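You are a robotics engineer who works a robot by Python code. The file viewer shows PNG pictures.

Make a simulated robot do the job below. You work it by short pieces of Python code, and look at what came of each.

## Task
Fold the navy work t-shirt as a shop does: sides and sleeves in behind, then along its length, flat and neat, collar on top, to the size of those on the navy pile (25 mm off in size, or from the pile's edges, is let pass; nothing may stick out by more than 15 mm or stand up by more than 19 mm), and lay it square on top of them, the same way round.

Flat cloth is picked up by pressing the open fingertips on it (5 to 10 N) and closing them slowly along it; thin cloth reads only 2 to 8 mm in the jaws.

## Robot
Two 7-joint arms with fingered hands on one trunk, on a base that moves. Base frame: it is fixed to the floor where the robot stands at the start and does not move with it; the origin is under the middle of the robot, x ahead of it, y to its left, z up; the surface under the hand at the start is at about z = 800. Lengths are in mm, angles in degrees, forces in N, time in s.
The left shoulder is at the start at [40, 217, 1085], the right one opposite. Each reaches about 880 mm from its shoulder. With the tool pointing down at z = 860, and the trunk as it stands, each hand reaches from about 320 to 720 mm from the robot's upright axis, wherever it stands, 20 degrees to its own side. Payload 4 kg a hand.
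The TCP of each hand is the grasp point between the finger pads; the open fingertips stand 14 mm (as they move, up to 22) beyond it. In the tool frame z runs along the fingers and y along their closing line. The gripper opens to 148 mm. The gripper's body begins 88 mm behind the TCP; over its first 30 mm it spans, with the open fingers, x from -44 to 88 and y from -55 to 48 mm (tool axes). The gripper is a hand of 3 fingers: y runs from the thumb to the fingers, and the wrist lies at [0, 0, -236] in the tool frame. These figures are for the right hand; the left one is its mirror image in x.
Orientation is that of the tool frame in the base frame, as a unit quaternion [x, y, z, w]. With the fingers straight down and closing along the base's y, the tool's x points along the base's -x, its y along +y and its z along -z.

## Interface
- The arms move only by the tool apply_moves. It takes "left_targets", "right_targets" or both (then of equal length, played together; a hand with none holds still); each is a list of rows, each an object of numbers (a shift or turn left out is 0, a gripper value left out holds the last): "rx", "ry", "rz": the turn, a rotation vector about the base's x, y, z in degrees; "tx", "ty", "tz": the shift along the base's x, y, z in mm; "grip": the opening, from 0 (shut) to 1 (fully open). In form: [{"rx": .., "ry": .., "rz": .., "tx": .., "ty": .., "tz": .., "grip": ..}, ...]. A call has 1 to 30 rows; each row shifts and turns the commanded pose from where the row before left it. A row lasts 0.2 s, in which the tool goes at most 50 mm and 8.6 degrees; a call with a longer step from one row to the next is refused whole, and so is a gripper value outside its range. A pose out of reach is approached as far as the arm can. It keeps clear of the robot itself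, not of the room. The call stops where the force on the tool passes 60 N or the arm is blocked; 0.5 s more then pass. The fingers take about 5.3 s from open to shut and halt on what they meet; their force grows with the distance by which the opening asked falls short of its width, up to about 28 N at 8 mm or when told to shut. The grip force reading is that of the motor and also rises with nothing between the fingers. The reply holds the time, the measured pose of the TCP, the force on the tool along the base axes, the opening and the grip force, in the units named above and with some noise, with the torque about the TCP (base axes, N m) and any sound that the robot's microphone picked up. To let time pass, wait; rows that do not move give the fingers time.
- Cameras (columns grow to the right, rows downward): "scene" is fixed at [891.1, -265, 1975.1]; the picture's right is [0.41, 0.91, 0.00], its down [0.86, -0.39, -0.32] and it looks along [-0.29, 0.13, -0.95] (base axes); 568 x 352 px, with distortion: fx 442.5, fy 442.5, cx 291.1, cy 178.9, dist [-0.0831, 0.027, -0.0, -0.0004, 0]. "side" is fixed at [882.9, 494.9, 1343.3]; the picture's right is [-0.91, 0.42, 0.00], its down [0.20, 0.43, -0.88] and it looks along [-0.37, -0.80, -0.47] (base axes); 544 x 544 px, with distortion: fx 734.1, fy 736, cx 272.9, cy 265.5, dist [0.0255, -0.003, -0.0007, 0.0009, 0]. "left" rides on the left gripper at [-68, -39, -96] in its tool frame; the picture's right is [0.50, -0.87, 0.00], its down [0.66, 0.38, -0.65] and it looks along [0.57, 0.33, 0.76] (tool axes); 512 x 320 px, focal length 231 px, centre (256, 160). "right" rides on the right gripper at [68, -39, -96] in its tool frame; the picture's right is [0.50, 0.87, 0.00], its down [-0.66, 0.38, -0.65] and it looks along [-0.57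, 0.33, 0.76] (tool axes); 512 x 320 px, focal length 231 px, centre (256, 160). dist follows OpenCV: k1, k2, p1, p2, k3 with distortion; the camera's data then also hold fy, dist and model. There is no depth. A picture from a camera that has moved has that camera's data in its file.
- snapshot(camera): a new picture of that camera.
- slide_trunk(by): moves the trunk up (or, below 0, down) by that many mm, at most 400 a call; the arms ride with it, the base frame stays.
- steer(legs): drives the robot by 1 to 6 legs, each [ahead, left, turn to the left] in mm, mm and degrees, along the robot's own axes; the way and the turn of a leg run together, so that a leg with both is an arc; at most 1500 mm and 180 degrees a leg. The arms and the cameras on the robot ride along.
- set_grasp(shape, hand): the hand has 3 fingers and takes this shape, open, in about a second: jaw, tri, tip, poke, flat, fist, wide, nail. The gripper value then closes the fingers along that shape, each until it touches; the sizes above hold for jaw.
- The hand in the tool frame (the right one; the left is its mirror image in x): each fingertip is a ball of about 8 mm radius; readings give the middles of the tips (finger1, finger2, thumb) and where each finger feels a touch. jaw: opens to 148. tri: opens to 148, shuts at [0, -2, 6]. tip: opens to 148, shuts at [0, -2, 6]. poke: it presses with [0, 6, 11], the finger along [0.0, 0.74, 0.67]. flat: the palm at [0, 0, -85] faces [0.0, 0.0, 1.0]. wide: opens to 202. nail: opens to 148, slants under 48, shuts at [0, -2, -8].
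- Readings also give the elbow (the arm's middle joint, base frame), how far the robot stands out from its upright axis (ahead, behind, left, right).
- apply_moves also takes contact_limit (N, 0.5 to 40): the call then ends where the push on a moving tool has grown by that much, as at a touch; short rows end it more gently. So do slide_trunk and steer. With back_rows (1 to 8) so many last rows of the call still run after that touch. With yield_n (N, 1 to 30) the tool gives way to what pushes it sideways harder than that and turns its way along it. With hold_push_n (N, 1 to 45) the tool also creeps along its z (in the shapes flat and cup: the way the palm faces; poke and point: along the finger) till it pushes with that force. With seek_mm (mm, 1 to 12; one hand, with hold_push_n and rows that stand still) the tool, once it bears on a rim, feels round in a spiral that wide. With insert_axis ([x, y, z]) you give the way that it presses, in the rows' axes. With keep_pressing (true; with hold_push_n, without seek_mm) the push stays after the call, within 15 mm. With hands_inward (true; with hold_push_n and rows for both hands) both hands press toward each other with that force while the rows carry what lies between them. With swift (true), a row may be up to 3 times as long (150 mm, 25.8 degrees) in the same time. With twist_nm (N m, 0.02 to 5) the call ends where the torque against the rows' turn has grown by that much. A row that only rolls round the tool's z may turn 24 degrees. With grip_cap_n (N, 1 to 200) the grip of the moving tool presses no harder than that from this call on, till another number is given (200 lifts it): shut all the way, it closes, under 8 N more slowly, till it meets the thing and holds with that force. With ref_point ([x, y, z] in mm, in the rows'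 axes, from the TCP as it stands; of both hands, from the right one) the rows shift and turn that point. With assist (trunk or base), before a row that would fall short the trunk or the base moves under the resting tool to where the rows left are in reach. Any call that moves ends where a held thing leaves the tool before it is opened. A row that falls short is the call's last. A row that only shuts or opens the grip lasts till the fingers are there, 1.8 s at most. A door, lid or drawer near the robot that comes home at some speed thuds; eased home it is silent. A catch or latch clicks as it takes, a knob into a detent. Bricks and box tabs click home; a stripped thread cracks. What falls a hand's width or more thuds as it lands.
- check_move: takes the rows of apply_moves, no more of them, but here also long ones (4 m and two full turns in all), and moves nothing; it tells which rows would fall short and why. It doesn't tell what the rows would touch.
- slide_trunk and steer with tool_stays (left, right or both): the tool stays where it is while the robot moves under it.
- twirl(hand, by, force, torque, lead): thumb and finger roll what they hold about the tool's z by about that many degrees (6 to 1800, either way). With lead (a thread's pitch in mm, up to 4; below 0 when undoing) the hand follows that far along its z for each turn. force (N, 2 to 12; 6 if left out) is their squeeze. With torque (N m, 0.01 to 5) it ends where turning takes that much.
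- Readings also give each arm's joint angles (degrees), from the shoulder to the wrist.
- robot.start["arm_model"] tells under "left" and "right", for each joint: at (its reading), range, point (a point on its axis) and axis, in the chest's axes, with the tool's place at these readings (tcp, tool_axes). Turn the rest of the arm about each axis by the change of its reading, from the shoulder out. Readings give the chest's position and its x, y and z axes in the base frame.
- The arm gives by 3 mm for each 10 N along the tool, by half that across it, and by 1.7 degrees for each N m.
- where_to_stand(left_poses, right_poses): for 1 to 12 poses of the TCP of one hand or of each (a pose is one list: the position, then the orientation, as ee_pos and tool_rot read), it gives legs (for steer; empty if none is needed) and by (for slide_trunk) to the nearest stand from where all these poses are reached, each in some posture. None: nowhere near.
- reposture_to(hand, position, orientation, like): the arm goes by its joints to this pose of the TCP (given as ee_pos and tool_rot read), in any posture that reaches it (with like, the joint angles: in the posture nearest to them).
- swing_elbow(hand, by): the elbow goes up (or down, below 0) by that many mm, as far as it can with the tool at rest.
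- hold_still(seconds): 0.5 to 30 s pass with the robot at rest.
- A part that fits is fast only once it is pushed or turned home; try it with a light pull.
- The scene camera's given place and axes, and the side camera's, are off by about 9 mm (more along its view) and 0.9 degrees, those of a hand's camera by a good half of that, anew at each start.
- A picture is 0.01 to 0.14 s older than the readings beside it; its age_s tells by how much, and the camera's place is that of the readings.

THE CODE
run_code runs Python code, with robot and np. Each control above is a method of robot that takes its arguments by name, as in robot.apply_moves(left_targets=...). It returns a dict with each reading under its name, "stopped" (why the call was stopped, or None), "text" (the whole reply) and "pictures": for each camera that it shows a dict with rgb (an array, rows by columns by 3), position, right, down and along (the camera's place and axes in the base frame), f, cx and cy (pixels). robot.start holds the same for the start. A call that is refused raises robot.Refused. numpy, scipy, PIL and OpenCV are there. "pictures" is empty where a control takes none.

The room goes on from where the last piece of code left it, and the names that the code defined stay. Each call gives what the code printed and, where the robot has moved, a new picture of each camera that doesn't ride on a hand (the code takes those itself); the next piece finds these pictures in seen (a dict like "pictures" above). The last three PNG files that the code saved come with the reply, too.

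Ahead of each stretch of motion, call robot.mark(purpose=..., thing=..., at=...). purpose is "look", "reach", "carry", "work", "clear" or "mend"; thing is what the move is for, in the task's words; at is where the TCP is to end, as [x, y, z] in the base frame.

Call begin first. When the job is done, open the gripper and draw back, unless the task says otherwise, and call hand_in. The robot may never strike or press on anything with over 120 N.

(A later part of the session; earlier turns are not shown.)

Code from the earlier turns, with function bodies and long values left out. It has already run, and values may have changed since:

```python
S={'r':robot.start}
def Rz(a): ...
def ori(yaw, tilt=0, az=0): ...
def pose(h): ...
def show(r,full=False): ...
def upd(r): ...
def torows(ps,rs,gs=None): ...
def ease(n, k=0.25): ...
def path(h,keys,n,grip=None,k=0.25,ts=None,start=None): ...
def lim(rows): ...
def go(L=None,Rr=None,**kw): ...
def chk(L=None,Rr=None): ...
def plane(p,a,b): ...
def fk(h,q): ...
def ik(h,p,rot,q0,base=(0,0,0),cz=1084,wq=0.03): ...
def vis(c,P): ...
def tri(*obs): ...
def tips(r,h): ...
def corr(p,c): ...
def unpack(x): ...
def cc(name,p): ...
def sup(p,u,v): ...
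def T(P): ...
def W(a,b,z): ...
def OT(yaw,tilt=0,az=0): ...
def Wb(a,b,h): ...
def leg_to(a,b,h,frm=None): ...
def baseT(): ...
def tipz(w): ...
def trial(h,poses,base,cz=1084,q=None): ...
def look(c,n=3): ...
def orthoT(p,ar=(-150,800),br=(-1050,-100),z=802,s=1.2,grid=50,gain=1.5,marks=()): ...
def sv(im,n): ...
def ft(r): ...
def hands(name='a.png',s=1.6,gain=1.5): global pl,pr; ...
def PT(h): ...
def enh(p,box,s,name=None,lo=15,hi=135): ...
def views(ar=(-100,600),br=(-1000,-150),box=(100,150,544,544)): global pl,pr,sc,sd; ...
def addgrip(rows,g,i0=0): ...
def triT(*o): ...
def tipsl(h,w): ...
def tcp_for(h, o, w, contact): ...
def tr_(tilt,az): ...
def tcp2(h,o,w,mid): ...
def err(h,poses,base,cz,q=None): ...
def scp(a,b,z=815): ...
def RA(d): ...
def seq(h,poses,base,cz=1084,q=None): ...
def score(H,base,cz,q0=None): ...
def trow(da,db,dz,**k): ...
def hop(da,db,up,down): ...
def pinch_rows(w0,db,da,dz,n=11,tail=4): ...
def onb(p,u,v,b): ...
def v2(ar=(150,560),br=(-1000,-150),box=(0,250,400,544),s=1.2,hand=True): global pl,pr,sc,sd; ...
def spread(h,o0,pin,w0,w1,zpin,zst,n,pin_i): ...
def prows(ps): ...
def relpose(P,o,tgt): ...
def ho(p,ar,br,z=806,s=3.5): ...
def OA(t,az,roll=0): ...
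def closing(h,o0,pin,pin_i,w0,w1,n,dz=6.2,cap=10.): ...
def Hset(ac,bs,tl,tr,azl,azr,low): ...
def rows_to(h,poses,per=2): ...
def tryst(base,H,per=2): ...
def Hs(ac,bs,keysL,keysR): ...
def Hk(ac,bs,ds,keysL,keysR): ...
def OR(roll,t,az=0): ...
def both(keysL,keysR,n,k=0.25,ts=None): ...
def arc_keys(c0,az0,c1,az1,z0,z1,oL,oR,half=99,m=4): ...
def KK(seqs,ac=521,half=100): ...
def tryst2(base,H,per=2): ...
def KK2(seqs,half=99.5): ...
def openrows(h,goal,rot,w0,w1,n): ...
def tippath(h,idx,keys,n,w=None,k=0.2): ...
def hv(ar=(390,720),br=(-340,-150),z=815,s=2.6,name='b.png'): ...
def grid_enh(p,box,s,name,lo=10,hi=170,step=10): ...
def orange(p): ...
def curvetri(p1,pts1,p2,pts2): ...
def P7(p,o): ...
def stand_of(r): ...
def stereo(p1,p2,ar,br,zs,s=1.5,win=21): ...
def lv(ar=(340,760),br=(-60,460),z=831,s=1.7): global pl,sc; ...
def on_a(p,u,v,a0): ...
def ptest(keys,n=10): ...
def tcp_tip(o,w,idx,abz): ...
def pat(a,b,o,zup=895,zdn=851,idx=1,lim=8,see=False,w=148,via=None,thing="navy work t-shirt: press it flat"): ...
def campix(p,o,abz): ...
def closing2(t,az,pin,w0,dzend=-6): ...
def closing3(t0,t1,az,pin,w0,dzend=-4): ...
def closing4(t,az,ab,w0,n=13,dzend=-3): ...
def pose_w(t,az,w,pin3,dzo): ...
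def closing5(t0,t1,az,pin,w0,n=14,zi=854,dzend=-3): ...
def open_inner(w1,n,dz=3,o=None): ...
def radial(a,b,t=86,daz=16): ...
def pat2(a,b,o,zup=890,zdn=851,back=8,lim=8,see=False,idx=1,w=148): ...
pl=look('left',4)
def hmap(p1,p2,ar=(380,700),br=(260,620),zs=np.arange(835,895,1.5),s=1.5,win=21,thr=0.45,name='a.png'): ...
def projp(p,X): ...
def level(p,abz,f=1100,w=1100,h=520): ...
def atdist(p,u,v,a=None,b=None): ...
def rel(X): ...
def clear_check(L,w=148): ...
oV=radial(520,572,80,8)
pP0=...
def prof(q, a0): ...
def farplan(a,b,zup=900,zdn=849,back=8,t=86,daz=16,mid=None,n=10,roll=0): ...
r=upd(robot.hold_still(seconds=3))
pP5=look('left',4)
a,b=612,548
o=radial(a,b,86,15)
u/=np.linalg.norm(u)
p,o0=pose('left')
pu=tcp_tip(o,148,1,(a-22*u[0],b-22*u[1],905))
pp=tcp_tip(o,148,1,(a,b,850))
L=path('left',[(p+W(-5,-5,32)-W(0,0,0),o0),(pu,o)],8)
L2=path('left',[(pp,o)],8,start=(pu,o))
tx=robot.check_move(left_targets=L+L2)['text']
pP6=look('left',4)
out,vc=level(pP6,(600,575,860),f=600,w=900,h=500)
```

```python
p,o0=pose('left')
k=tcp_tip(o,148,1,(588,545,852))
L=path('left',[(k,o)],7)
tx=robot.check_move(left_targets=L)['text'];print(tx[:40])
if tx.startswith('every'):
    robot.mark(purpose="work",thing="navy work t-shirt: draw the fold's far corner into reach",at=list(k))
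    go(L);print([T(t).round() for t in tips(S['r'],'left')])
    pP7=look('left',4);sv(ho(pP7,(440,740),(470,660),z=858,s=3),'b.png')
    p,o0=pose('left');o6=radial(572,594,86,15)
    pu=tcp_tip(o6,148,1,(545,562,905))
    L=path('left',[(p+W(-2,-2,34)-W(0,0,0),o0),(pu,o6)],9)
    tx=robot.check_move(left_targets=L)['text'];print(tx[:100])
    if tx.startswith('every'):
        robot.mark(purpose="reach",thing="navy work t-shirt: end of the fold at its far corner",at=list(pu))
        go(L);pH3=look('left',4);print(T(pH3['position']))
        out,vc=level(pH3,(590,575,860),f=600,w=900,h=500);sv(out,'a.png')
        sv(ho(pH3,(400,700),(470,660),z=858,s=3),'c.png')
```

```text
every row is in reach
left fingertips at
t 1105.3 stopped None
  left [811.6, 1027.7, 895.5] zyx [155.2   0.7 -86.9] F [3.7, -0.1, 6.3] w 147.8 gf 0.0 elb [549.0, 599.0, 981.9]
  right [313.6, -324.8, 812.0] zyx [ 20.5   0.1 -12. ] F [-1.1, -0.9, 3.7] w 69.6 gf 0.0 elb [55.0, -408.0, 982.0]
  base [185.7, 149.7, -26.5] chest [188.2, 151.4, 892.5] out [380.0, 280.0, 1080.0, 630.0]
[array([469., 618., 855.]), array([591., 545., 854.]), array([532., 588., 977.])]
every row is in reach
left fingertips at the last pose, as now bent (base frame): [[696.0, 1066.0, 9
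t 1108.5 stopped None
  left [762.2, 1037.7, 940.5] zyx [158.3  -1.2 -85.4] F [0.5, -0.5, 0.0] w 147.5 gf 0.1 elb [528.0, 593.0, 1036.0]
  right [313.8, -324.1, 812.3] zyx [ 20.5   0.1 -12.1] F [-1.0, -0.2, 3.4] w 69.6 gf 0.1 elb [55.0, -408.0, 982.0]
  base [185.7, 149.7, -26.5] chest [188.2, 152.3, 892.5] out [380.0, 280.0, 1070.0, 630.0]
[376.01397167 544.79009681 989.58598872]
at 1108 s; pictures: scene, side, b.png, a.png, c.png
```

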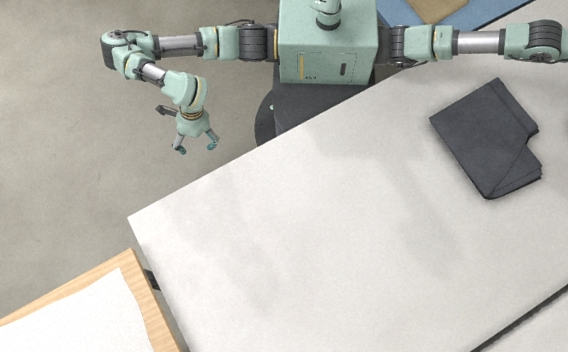

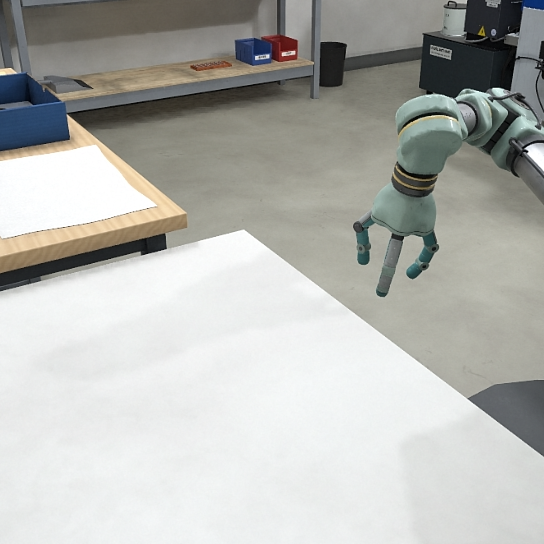

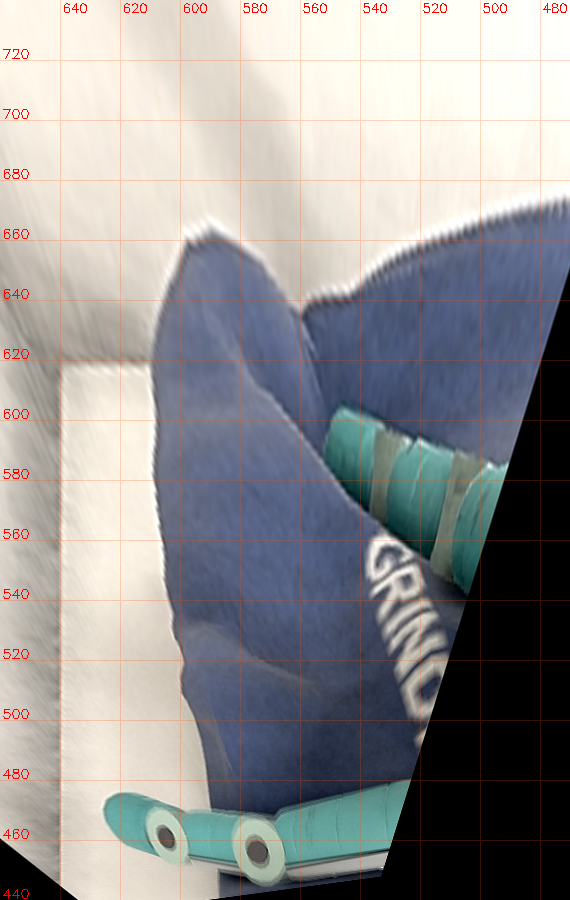

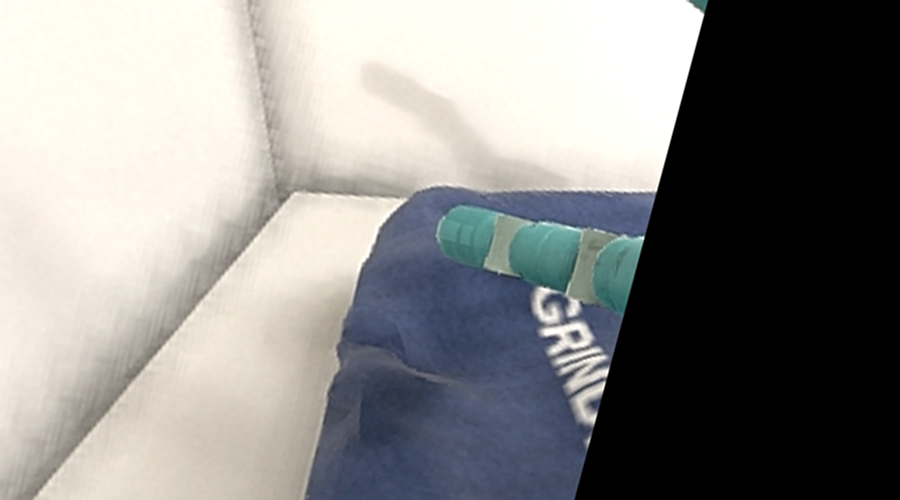

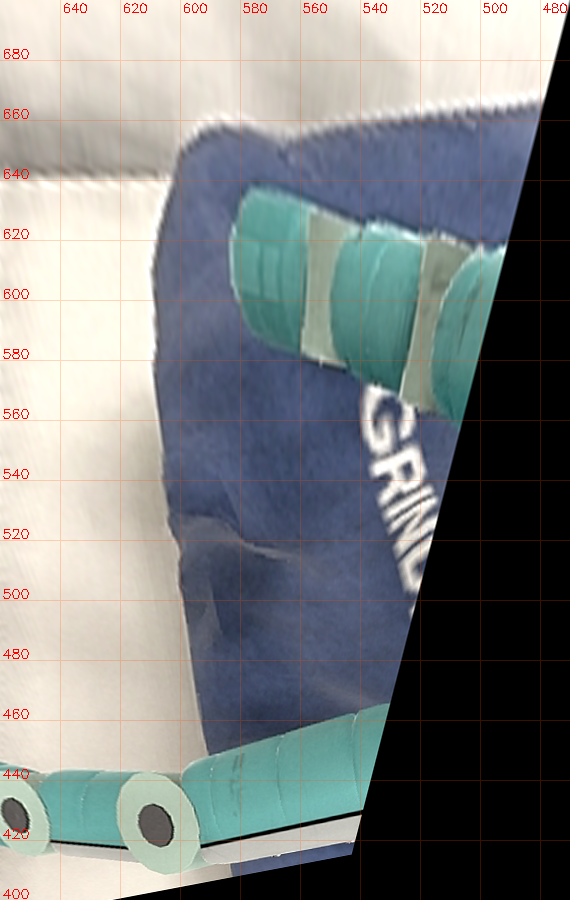

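```python
o6=radial(574,591,86,15)
pu=tcp_tip(o6,148,1,(567,585,893));pp=tcp_tip(o6,148,1,(574,591,850));k=tcp_tip(o6,148,1,(543,588,850))
L=path('left',[(pu,o6),(pp,o6)],10)
L2=path('left',[(k,o6)],8,start=(pp,o6))
tx=robot.check_move(left_targets=L+L2)['text'];print(tx[:140])
if tx.startswith('every'):
    robot.mark(purpose="work",thing="navy work t-shirt: crease the fold and draw its far corner into reach",at=list(k))
    go(L,contact_limit=10);print([T(t).round() for t in tips(S['r'],'left')])
    pP8=look('left',4)
    go(path('left',[(k,o6)],8));print([T(t).round() for t in tips(S['r'],'left')])
    pP9=look('left',4)
    sv(np.hstack([ho(q,(400,700),(490,660),z=858,s=3) for q in (pP8,pP9)]),'c.png')
    out,vc=level(pP9,(580,585,860),f=600,w=900,h=500);sv(out,'a.png')
```

```text
every row is in reach
left fingertips at the last pose, as now bent (base frame): [[694.0, 1091.0, 850.0], [826.0, 1039.0, 850.0], [763.0, 1
t 1112.3 stopped None
  left [789.4, 1066.2, 893.5] zyx [158.5   0.6 -86.2] F [-1.3, -0.5, 4.0] w 147.5 gf 0.0 elb [536.0, 623.0, 904.0]
  right [313.6, -324.6, 812.2] zyx [ 20.5   0.1 -12.1] F [-1.1, -0.1, 3.5] w 69.6 gf 0.1 elb [55.0, -408.0, 981.0]
  base [185.6, 149.7, -26.5] chest [187.8, 151.7, 891.1] out [380.0, 280.0, 1110.0, 630.0]
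[array([448., 654., 852.]), array([575., 591., 856.]), array([514., 629., 975.])]
t 1114.8 stopped None
  left [760.3, 1062.5, 893.8] zyx [158.7   0.7 -85.9] F [1.8, -0.4, 5.2] w 147.8 gf 0.0 elb [535.0, 611.0, 979.0]
  right [313.5, -324.6, 812.0] zyx [ 20.5   0.1 -12. ] F [-1.5, -0.1, 3.5] w 69.6 gf 0.1 elb [55.0, -408.0, 982.0]
  base [185.6, 149.7, -26.5] chest [188.0, 151.6, 891.7] out [380.0, 280.0, 1090.0, 630.0]
[array([418., 652., 852.]), array([544., 589., 852.]), array([484., 629., 976.])]
at 1115 s; pictures: scene, side, c.png, a.png
```

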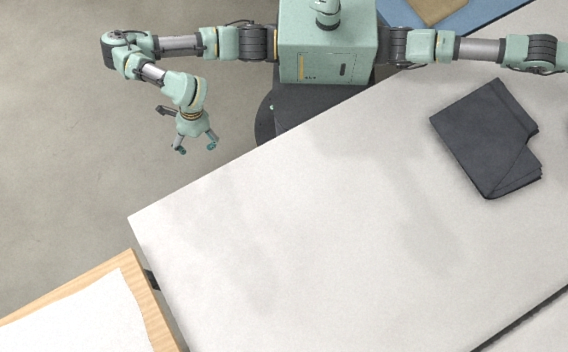

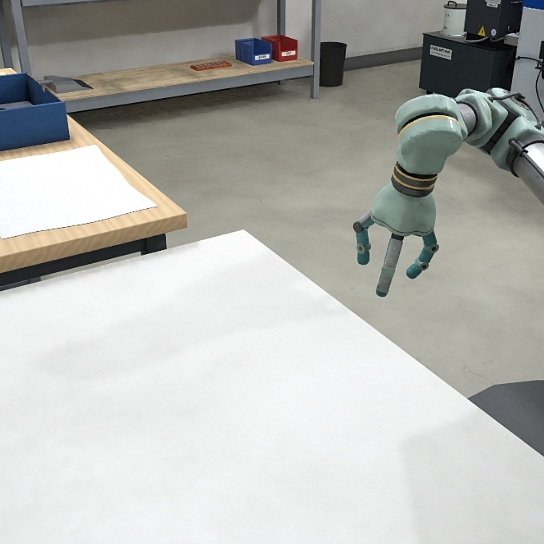

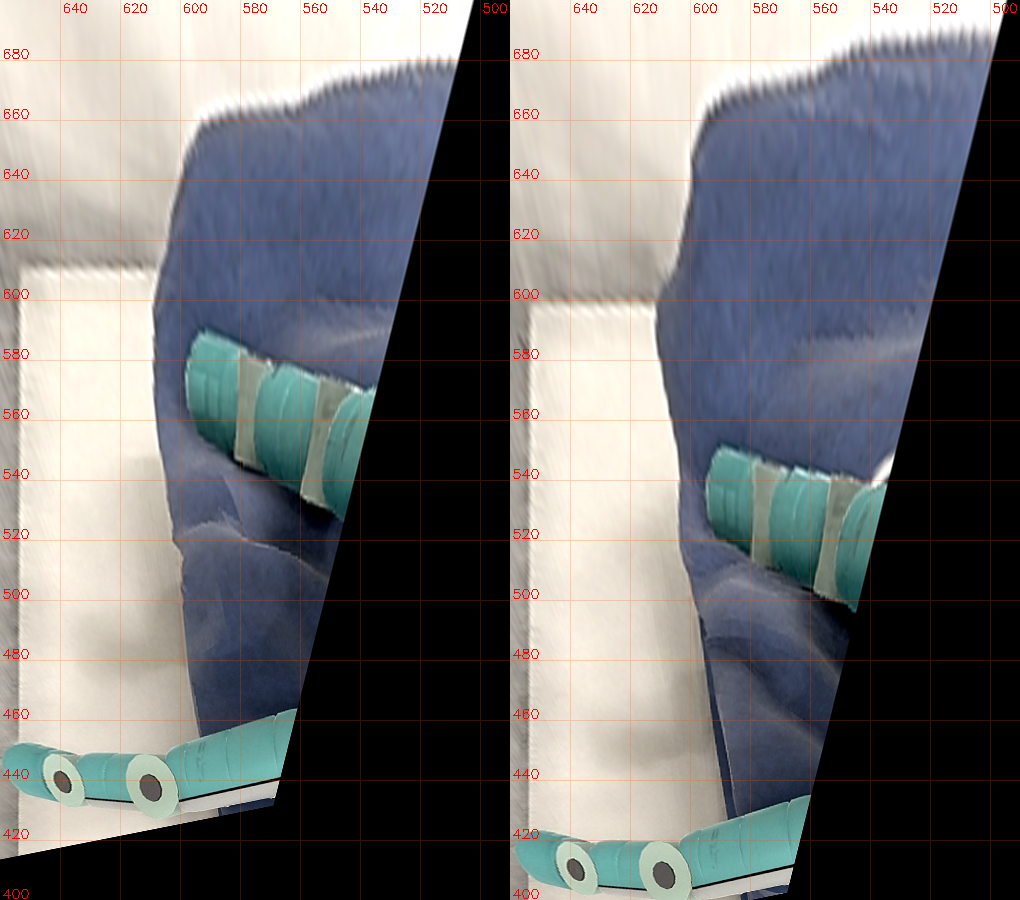

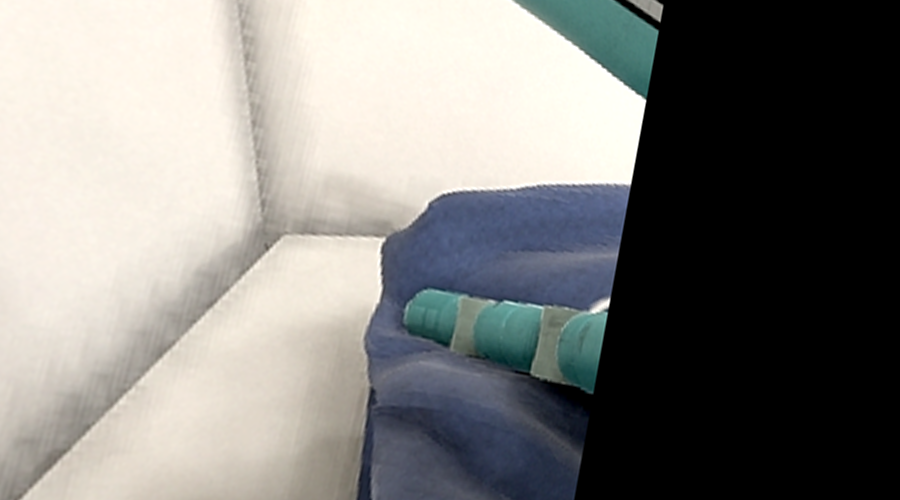

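```python
p,o0=pose('left')
pu=tcp_tip(o6,148,1,(535,572,903))
L=path('left',[(p+W(-2,-2,34)-W(0,0,0),o0),(pu,o6)],7)
tx=robot.check_move(left_targets=L)['text'];print(tx[:40])
if tx.startswith('every'):
    robot.mark(purpose="reach",thing="navy work t-shirt: far corner of the fold",at=list(pu))
    go(L);pH4=look('left',4);print(T(pH4['position']))
    out,vc=level(pH4,(580,585,860),f=600,w=900,h=500);sv(out,'a.png')
    sv(ho(pH4,(400,700),(470,660),z=858,s=3),'c.png')
    print(np.arange(500,615,5).tolist());print(prof(pH4,595),prof(pP9,595))
```

```text
every row is in reach
left fingertips at
t 1116.9 stopped None
  left [752.1, 1047.3, 940.1] zyx [158.1  -1.2 -85.8] F [-0.4, 0.0, -0.2] w 147.8 gf 0.2 elb [518.0, 602.0, 1033.0]
  right [313.8, -324.0, 812.4] zyx [ 20.5   0.1 -12.1] F [-1.1, 0.5, 3.2] w 69.6 gf 0.0 elb [55.0, -408.0, 983.0]
  base [185.6, 149.7, -26.5] chest [188.2, 152.4, 891.9] out [380.0, 280.0, 1070.0, 630.0]
[366.40032831 555.36973825 988.59880324]
[500, 505, 510, 515, 520, 525, 530, 535, 540, 545, 550, 555, 560, 565, 570, 575, 580, 585, 590, 595, 600, 605, 610]
[0, 887, 887, 886, 886, 886, 886, 886, 886, 886, 886, 885, 884, 884, 887, 883, 882, 882, 881, 882, 884] [0, 0, 0, 0, 882, 882, 882, 882, 882, 882, 881, 880, 880, 879, 878, 878, 878, 878, 876, 872, 866]
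at 1117 s; pictures: scene, side, a.png, c.png
```

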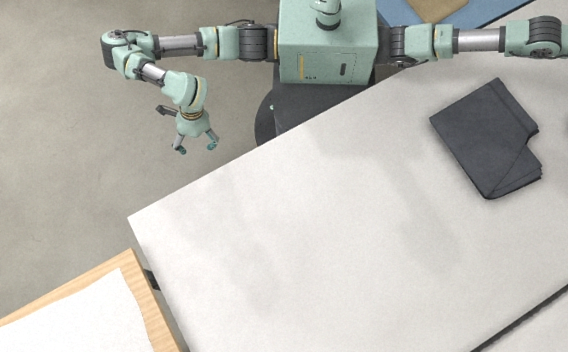

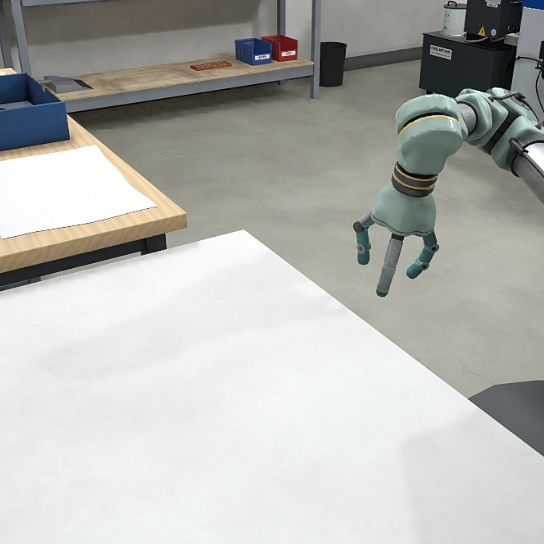

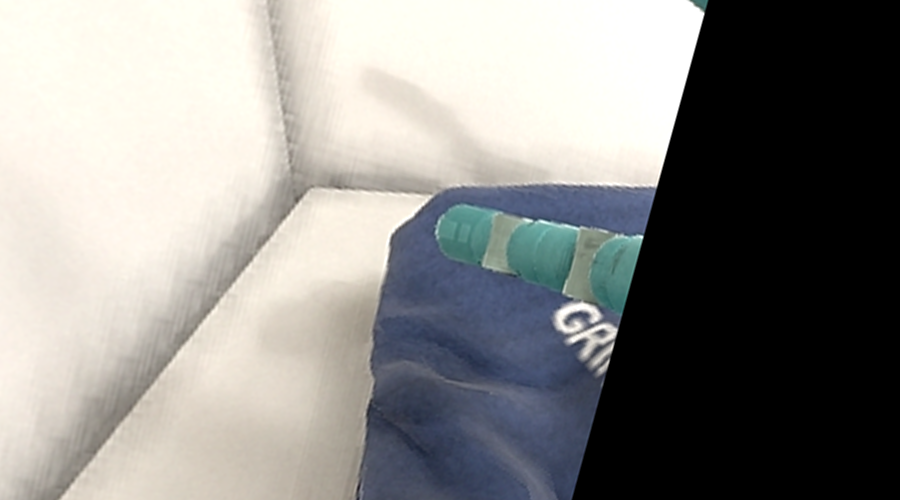

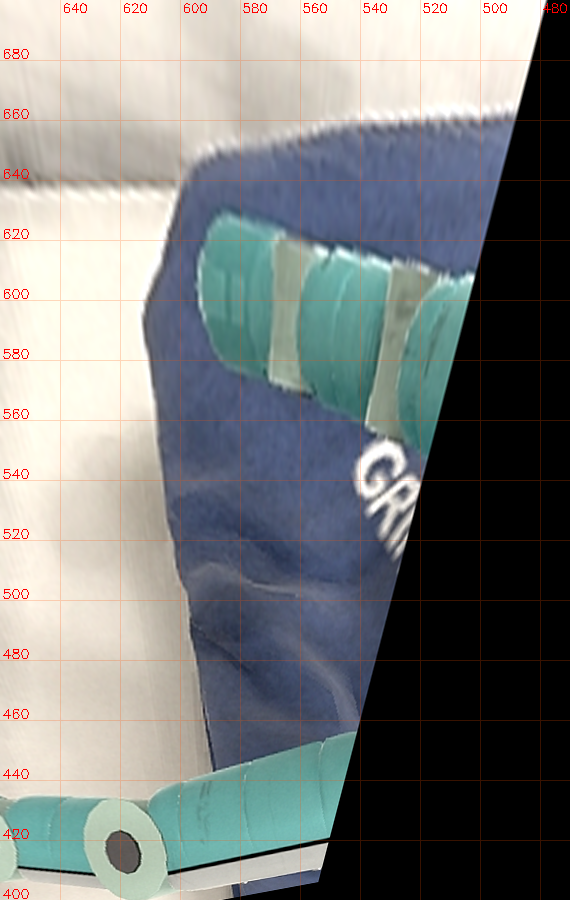

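```python
o7=radial(579,588,86.5,15.5)
pu=tcp_tip(o7,148,1,(572,581,893));pp=tcp_tip(o7,148,1,(579,588,849))
L=path('left',[(pu,o7),(pp,o7)],10)+[{}]*8
tx=robot.check_move(left_targets=L)['text'];print(tx[:140])
if tx.startswith('every'):
    robot.mark(purpose="work",thing="navy work t-shirt: crease the far corner of the fold",at=list(pp))
    go(L,contact_limit=12);print([T(t).round() for t in tips(S['r'],'left')])
    pP10=look('left',4)
    out,vc=level(pP10,(580,585,860),f=600,w=900,h=500);sv(out,'b.png')
    p,o0=pose('left')
    pu=tcp_tip(o6,148,1,(535,572,903))
    L=path('left',[(p+W(-5,-5,34)-W(0,0,0),o0),(pu,o6)],8)
    tx=robot.check_move(left_targets=L)['text'];print(tx[:40])
    if tx.startswith('every'):
        robot.mark(purpose="reach",thing="navy work t-shirt: the fold, to slide it back onto the pile's edge",at=list(pu))
        go(L);pH5=look('left',4);print(T(pH5['position']))
        out,vc=level(pH5,(580,585,860),f=600,w=900,h=500);sv(out,'a.png')
        sv(np.hstack([ho(q,(440,700),(490,650),z=858,s=3) for q in (pH4,pP10,pH5)]),'c.png')
```

```text
every row is in reach
left fingertips at the last pose, as now bent (base frame): [[730.0, 1094.0, 849.0], [862.0, 1043.0, 848.0], [799.0, 1
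t 1122.6 stopped None
  left [794.2, 1062.1, 895.6] zyx [158.6   1.2 -86.8] F [0.3, 0.5, 8.9] w 147.5 gf 0.1 elb [539.0, 621.0, 901.0]
  right [313.2, -325.0, 811.8] zyx [ 20.5   0.1 -12. ] F [-2.1, -0.4, 3.5] w 69.6 gf 0.1 elb [55.0, -407.0, 981.0]
  base [185.7, 149.7, -26.5] chest [187.4, 151.3, 889.1] out [380.0, 280.0, 1100.0, 630.0]
[array([453., 649., 853.]), array([579., 586., 856.]), array([517., 624., 978.])]
every row is in reach
left fingertips at
t 1124.8 stopped None
  left [753.8, 1047.9, 938.7] zyx [158.8  -1.2 -85.7] F [0.2, -0.3, 0.4] w 147.8 gf 0.2 elb [528.0, 597.0, 1029.0]
  right [313.9, -324.1, 812.3] zyx [ 20.5   0.1 -12.1] F [-1.2, 0.1, 3.6] w 69.6 gf 0.1 elb [56.0, -408.0, 981.0]
  base [185.6, 149.7, -26.5] chest [188.1, 152.3, 892.7] out [380.0, 280.0, 1080.0, 630.0]
[368.83932047 554.91968159 987.49980302]
at 1125 s; pictures: scene, side, b.png, a.png, c.png
```

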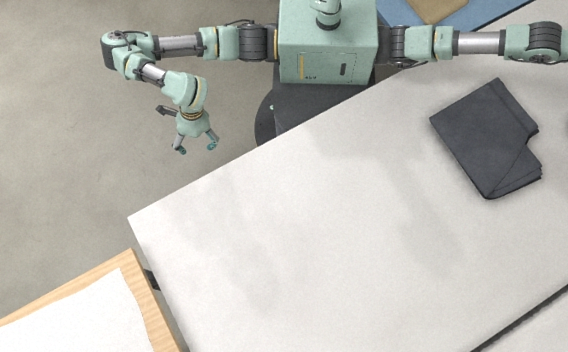

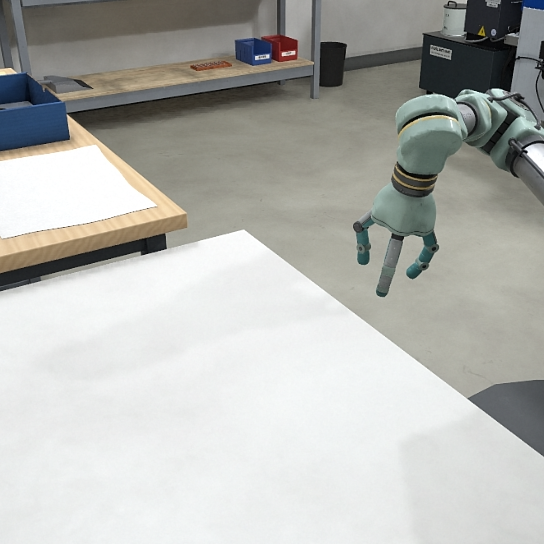

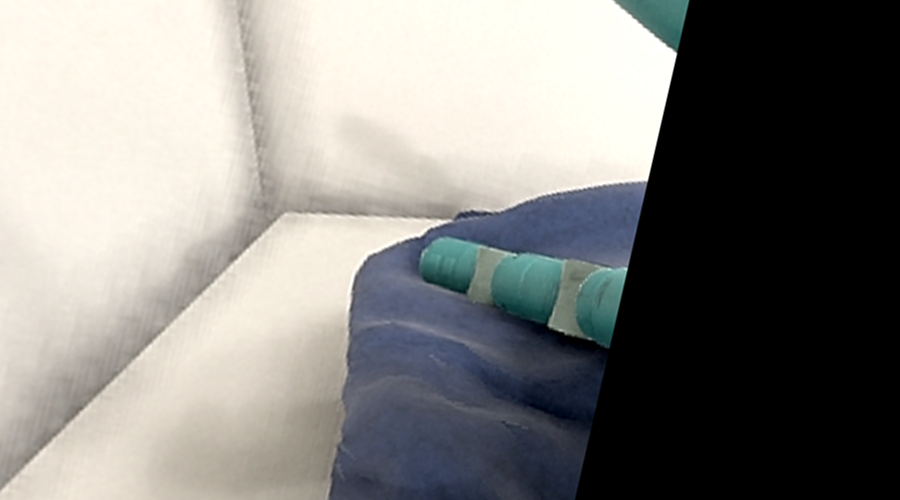

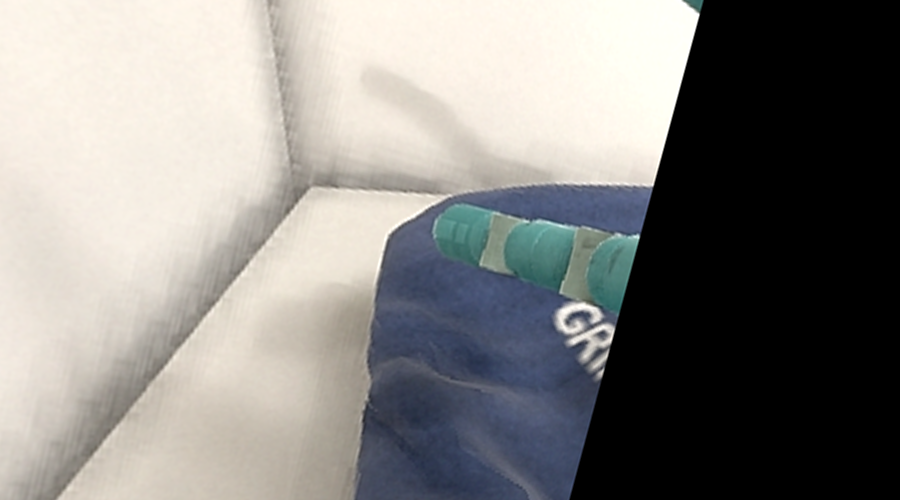

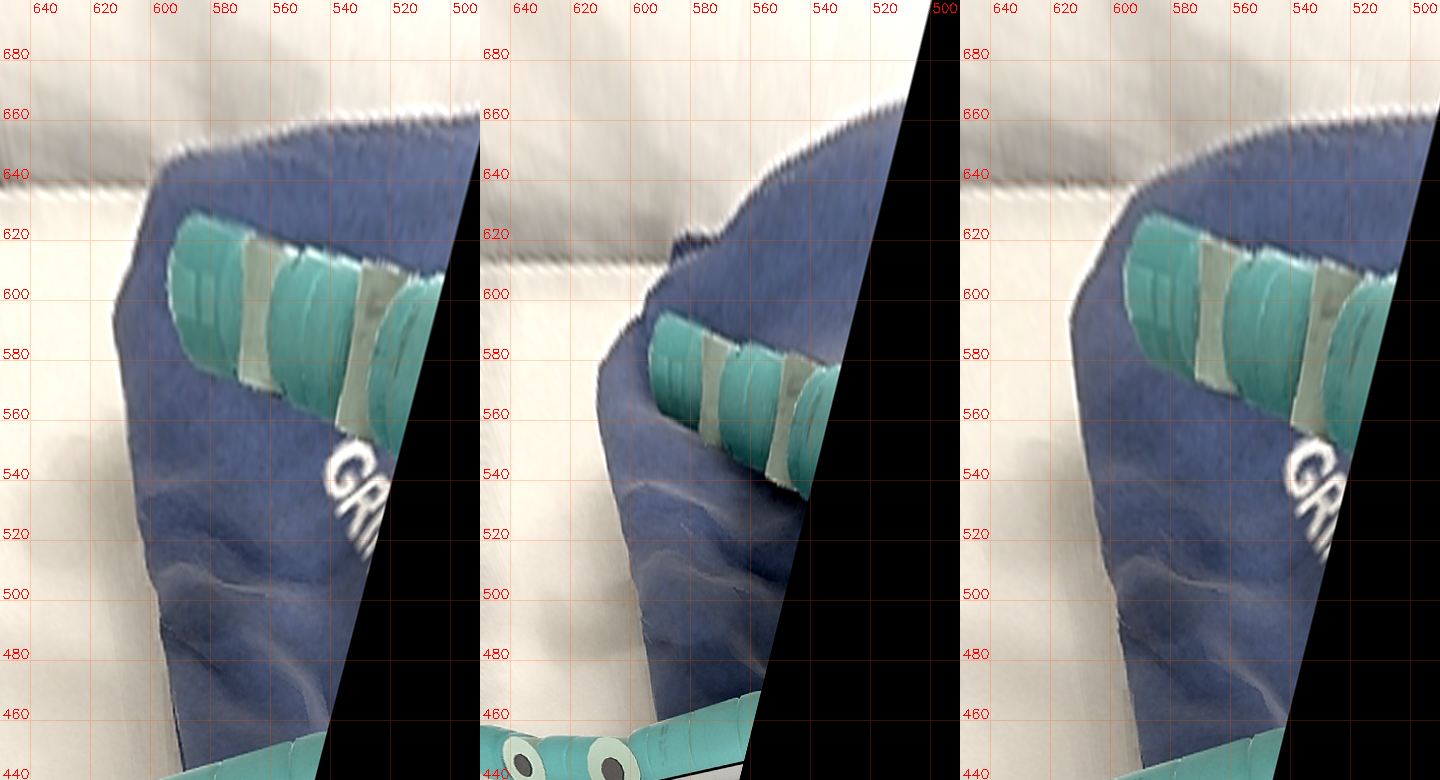

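```python
o8=radial(602,564,86.5,15.5)
pu=tcp_tip(o8,148,1,(594,557,895));pp=tcp_tip(o8,148,1,(602,564,849))
L=path('left',[(pu,o8),(pp,o8)],12)+[{}]*5
tx=robot.check_move(left_targets=L)['text'];print(tx[:140])
if tx.startswith('every'):
    robot.mark(purpose="work",thing="navy work t-shirt: press the far edge flat",at=list(pp))
    go(L,contact_limit=12);print([T(t).round() for t in tips(S['r'],'left')])
    pP11=look('left',4)
    out,vc=level(pP11,(580,585,860),f=600,w=900,h=500);sv(out,'b.png')
    p,o0=pose('left');o9=radial(575,582,85,14)
    pu=tcp_tip(o9,148,1,(522,575,900))
    L=path('left',[(p+W(-5,-5,34)-W(0,0,0),o0),(pu,o9)],9)
    tx=robot.check_move(left_targets=L)['text'];print(tx[:40])
    if tx.startswith('every'):
        robot.mark(purpose="reach",thing="navy work t-shirt: the fold, to slide it back",at=list(pu))
        go(L);pH6=look('left',4);print(T(pH6['position']))
        out,vc=level(pH6,(580,585,860),f=600,w=900,h=500);sv(out,'a.png')
        sv(np.hstack([ho(q,(420,700),(490,650),z=858,s=3) for q in (pH5,pP11,pH6)]),'c.png')
```

```text
every row is in reach
left fingertips at the last pose, as now bent (base frame): [[757.0, 1078.0, 849.0], [887.0, 1021.0, 849.0], [825.0, 1
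t 1130.5 stopped None
  left [820.8, 1044.7, 894.7] zyx [156.2   0.9 -86.6] F [-0.1, -0.9, 6.6] w 147.2 gf 0.0 elb [549.0, 613.0, 907.0]
  right [313.3, -325.0, 811.8] zyx [ 20.5   0.1 -12. ] F [-1.6, 0.2, 3.6] w 69.6 gf 0.2 elb [56.0, -408.0, 981.0]
  base [185.7, 149.7, -26.5] chest [187.8, 151.3, 892.4] out [380.0, 280.0, 1100.0, 630.0]
[array([479., 632., 852.]), array([602., 562., 858.]), array([543., 604., 977.])]
every row is in reach
left fingertips at
t 1133.6 stopped None
  left [740.3, 1051.2, 937.2] zyx [157.2  -1.1 -85.1] F [-0.3, -0.4, -0.5] w 147.5 gf 0.0 elb [500.0, 611.0, 1040.0]
  right [314.0, -324.1, 812.5] zyx [ 20.5   0.1 -12.1] F [-1.6, 0.1, 3.3] w 69.6 gf 0.0 elb [55.0, -408.0, 983.0]
  base [185.7, 149.7, -26.5] chest [188.2, 152.4, 892.5] out [380.0, 280.0, 1070.0, 630.0]
[354.6998232  562.5756754  987.06072448]
at 1134 s; pictures: scene, side, b.png, a.png, c.png
```

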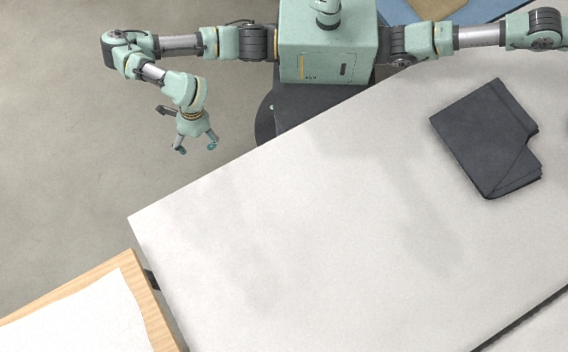

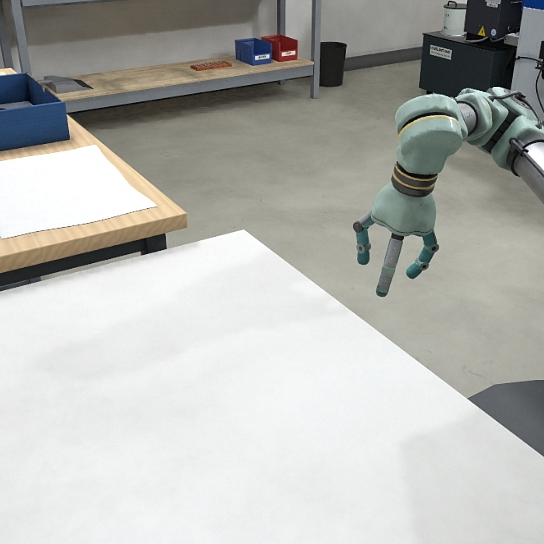

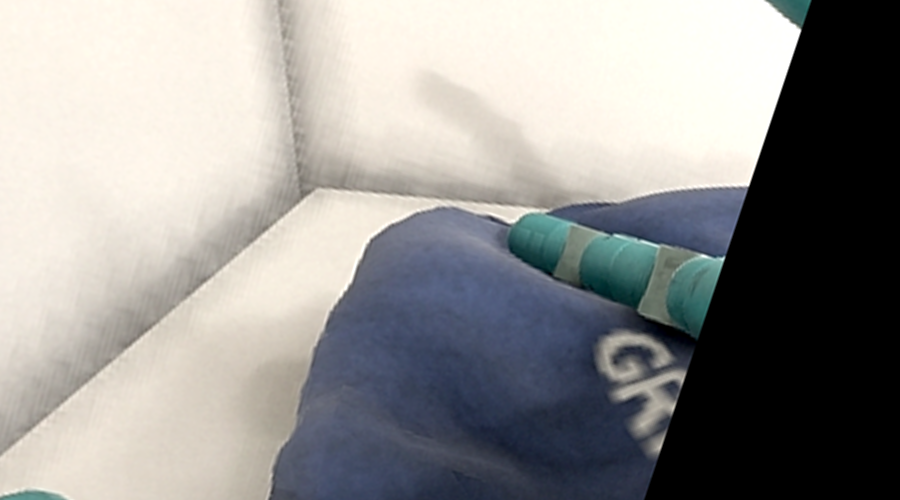

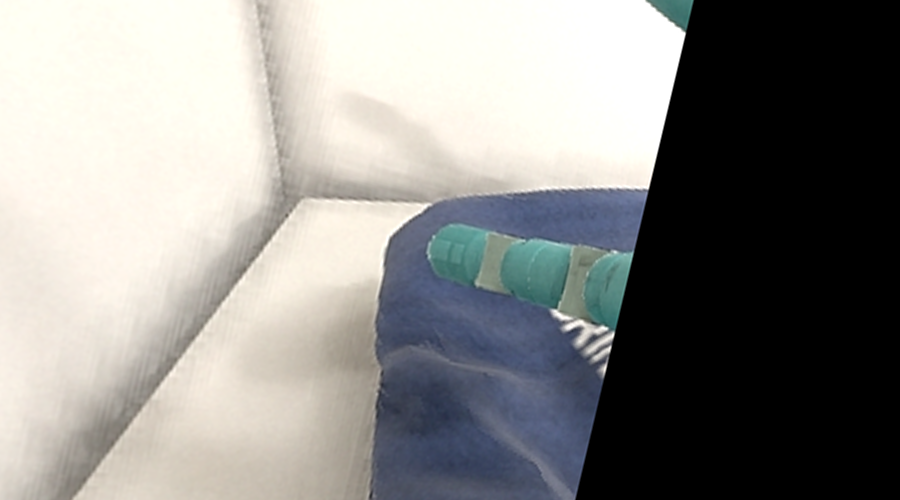

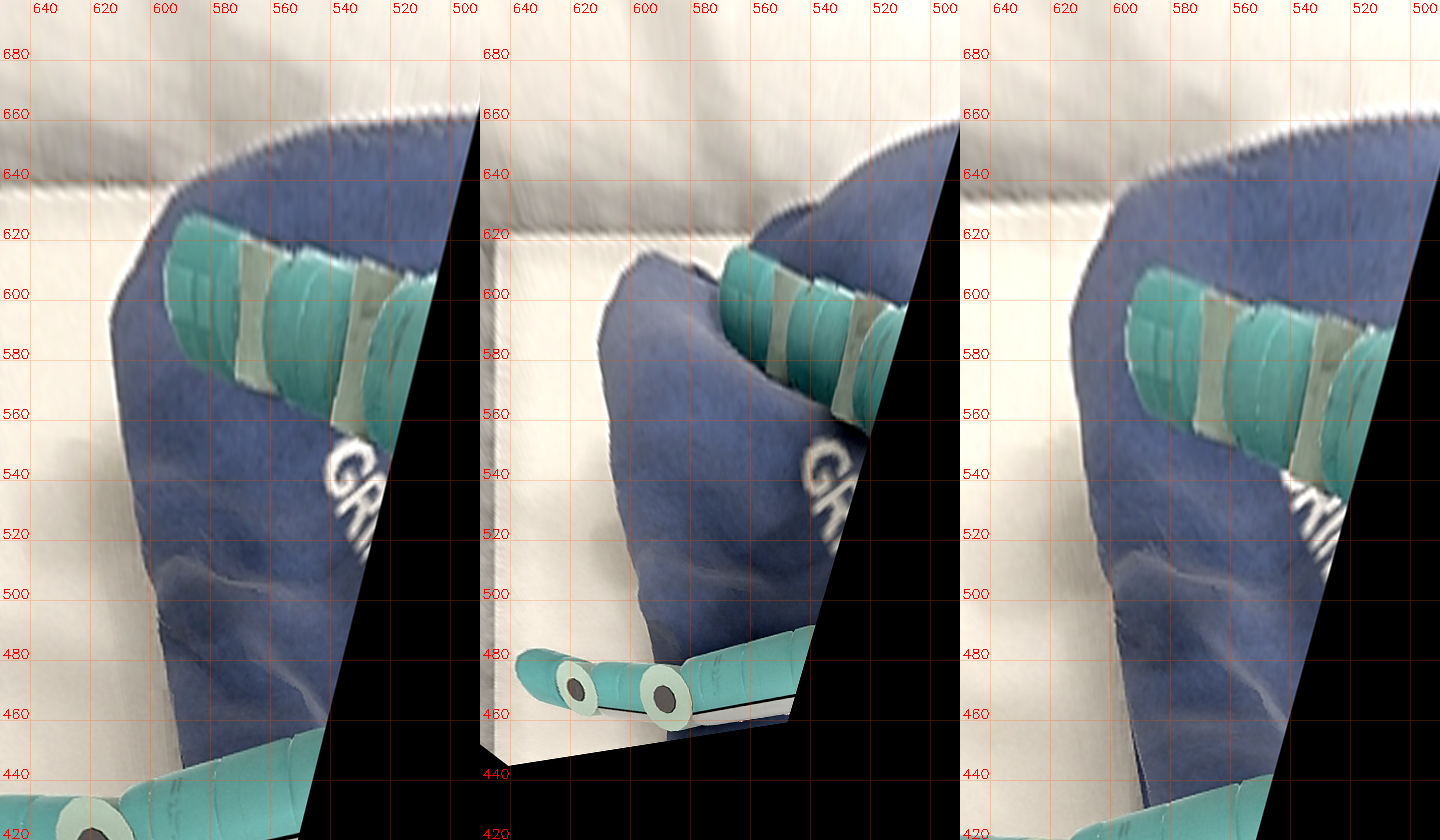

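```python
o10=radial(586,580,86,15.5)
p1=tcp_tip(o9,148,1,(526,583,849));pm=tcp_tip(o10,148,1,(558,582,849));p2=tcp_tip(o10,148,1,(587,580,849))
L1=path('left',[(p1,o9)],7);L2=path('left',[(pm,o10),(p2,o10)],14,start=(p1,o9))
tx=robot.check_move(left_targets=L1+L2)['text'];print(tx[:150])
if tx.startswith('every'):
    robot.mark(purpose="work",thing="navy work t-shirt: slide the fold back square onto the pile",at=list(p2))
    go(L1,contact_limit=8);print([T(t).round() for t in tips(S['r'],'left')])
    pP12=look('left',4)
    go(path('left',[(pm,o10),(p2,o10)],14));print([T(t).round() for t in tips(S['r'],'left')])
    pP13=look('left',4)
    sv(np.hstack([ho(q,(400,760),(490,650),z=858,s=2.6) for q in (pP0,pP12,pP13)]),'c.png')
    out,vc=level(pP13,(630,570,860),f=600,w=900,h=500);sv(out,'a.png')
    print(np.arange(500,605,5).tolist());print(prof(pP13,655))
```

```text
every row is in reach
left fingertips at the last pose, as now bent (base frame): [[740.0, 1089.0, 849.0], [871.0, 1035.0, 849.0], [808.0, 1070.0, 972
t 1136.2 stopped None
  left [742.9, 1057.1, 892.8] zyx [ 1.568e+02  1.000e-01 -8.470e+01] F [-0.9, -0.7, 3.4] w 147.5 gf 0.1 elb [497.0, 627.0, 1009.0]
  right [313.5, -324.6, 812.1] zyx [ 20.5   0.1 -12.1] F [-1.3, -0.2, 3.6] w 69.6 gf 0.1 elb [55.0, -408.0, 983.0]
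  base [185.6, 149.7, -26.5] chest [187.7, 151.9, 892.6] out [380.0, 280.0, 1080.0, 630.0]
[array([401., 650., 851.]), array([525., 582., 853.]), array([469., 626., 974.])]
t 1139.6 stopped None
  left [800.2, 1058.1, 891.3] zyx [157.7   0.4 -85.9] F [-4.3, 0.2, 6.9] w 147.2 gf 0.0 elb [540.0, 620.0, 903.0]
  right [313.1, -325.0, 812.0] zyx [ 20.5  -0.  -12. ] F [-1.3, -0.4, 3.7] w 69.6 gf 0.0 elb [55.0, -407.0, 983.0]
  base [185.6, 149.7, -26.5] chest [187.1, 151.5, 889.6] out [380.0, 280.0, 1100.0, 630.0]
[array([458., 645., 849.]), array([582., 580., 851.]), array([524., 620., 973.])]
[500, 505, 510, 515, 520, 525, 530, 535, 540, 545, 550, 555, 560, 565, 570, 575, 580, 585, 590, 595, 600]
[0, 872, 872, 872, 872, 872, 872, 873, 872, 872, 872, 872, 872, 872, 871, 870, 869, 867, 864, 862, 858]
at 1140 s; pictures: scene, side, c.png, a.png
```

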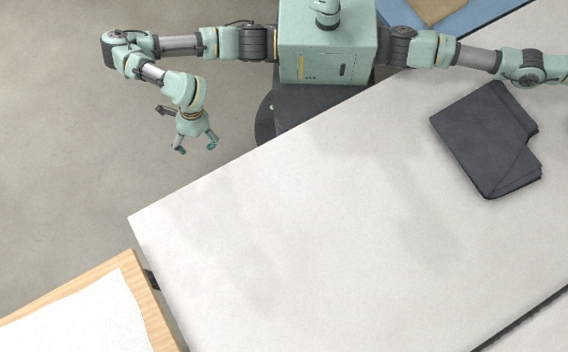

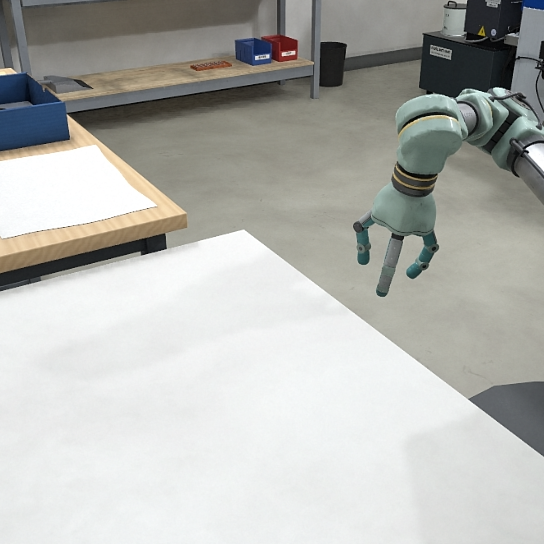

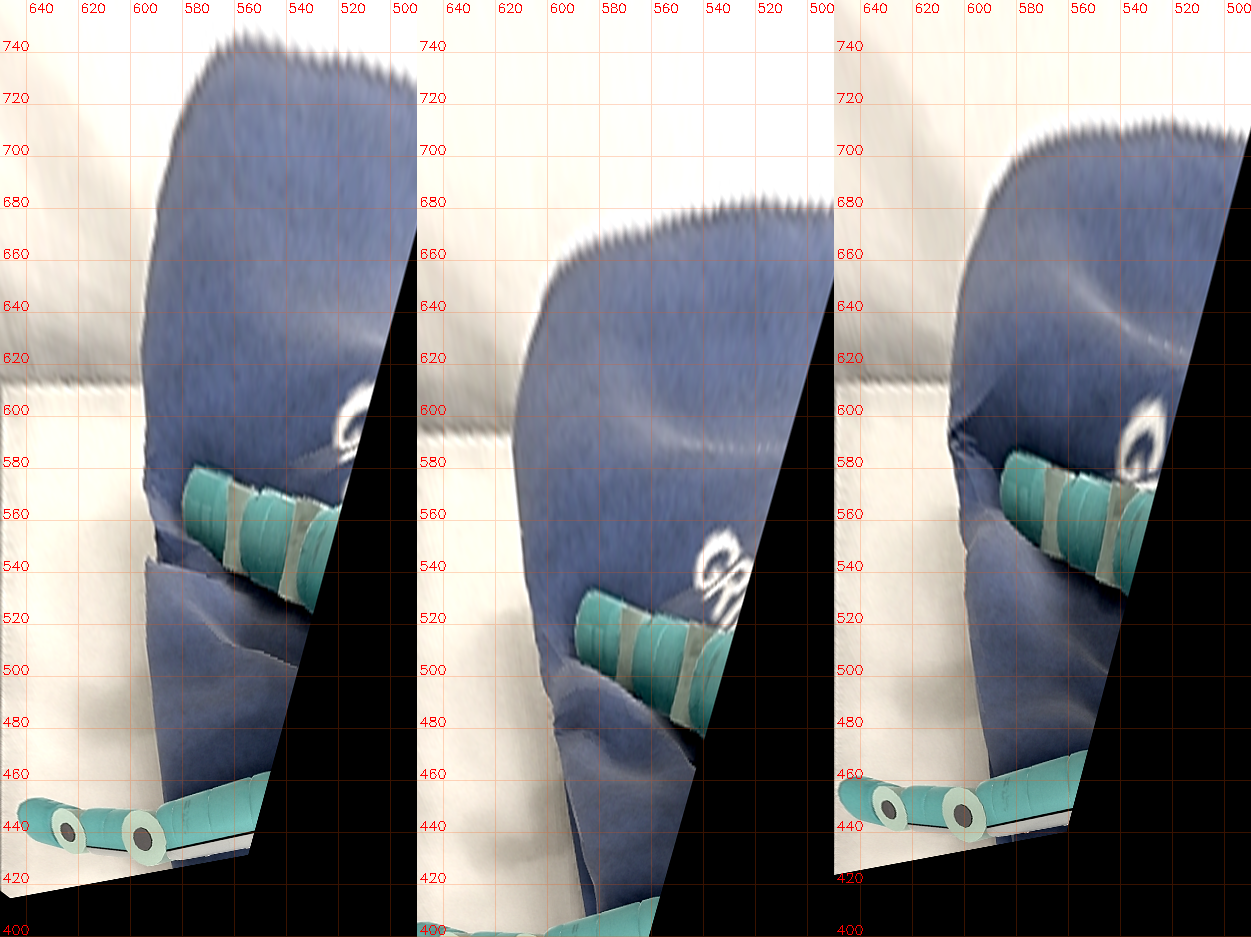

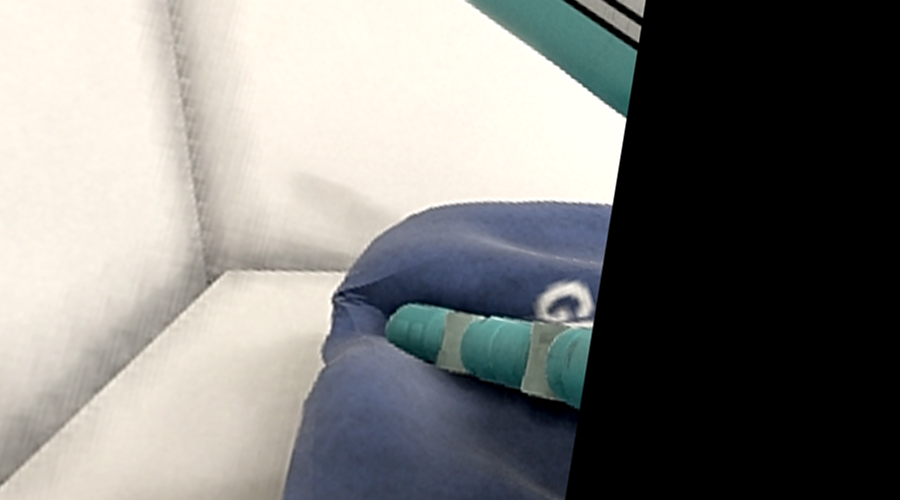

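```python
p,o0=pose('left');o2=OA(52,48);tgt=W(465,490,995)
pu=tcp_tip(oV,148,1,(540,566,900))
L=path('left',[(p+W(-5,-5,34)-W(0,0,0),o0),(pu,oV)],8)
L2=path('left',[(tgt,o2)],10,start=(pu,oV))
tx=robot.check_move(left_targets=L+L2)['text'];print(tx[:150])
if tx.startswith('every'):
    robot.mark(purpose="clear",thing="navy work t-shirt",at=list(tgt))
    go(L);pV1=look('left',5)
    go(path('left',[(tgt,o2)],10))
    lv((340,760),(200,680),z=855);pA2=pl
    out,vc=level(pV1,(620,565,860),f=700,w=1000,h=600);sv(out,'a.png')
    print(np.arange(500,605,5).tolist());print(prof(pV1,655));print(prof(pA2,655))
```

```text
every row is in reach
left fingertips at the last pose, as now bent (base frame): [[691.0, 960.0, 956.0], [804.0, 877.0, 955.0], [793.0, 979.0, 1053.0
t 1141.8 stopped None
  left [764.6, 1050.6, 937.9] zyx [153.7  -0.3 -80.5] F [0.4, 0.5, 0.5] w 147.8 gf 0.1 elb [489.0, 625.0, 1023.0]
  right [313.9, -324.1, 812.4] zyx [ 20.5   0.1 -12.1] F [-1.6, -0.2, 2.9] w 69.6 gf 0.0 elb [54.0, -407.0, 984.0]
  base [185.6, 149.7, -26.5] chest [188.1, 152.4, 891.6] out [380.0, 280.0, 1090.0, 630.0]
t 1144.4 stopped None
  left [757.9, 933.3, 995.1] zyx [ 1.432e+02 -1.000e-01 -5.180e+01] F [1.6, 0.9, 0.4] w 147.8 gf 0.0 elb [435.0, 604.0, 1105.0]
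  right [313.8, -324.2, 812.3] zyx [ 20.5   0.1 -12.1] F [-1.2, 0.4, 3.5] w 69.6 gf 0.0 elb [54.0, -407.0, 984.0]
  base [185.6, 149.7, -26.5] chest [187.9, 152.3, 892.6] out [380.0, 280.0, 1020.0, 630.0]
[500, 505, 510, 515, 520, 525, 530, 535, 540, 545, 550, 555, 560, 565, 570, 575, 580, 585, 590, 595, 600]
[870, 870, 872, 872, 872, 872, 872, 872, 872, 872, 872, 872, 872, 872, 871, 870, 868, 866, 864, 860, 860]
[889, 888, 888, 888, 888, 890, 891, 890, 891, 890, 892, 892, 892, 892, 892, 891, 890, 890, 890, 890, 890]
at 1144 s; pictures: scene, side, b.png, c.png, a.png
```

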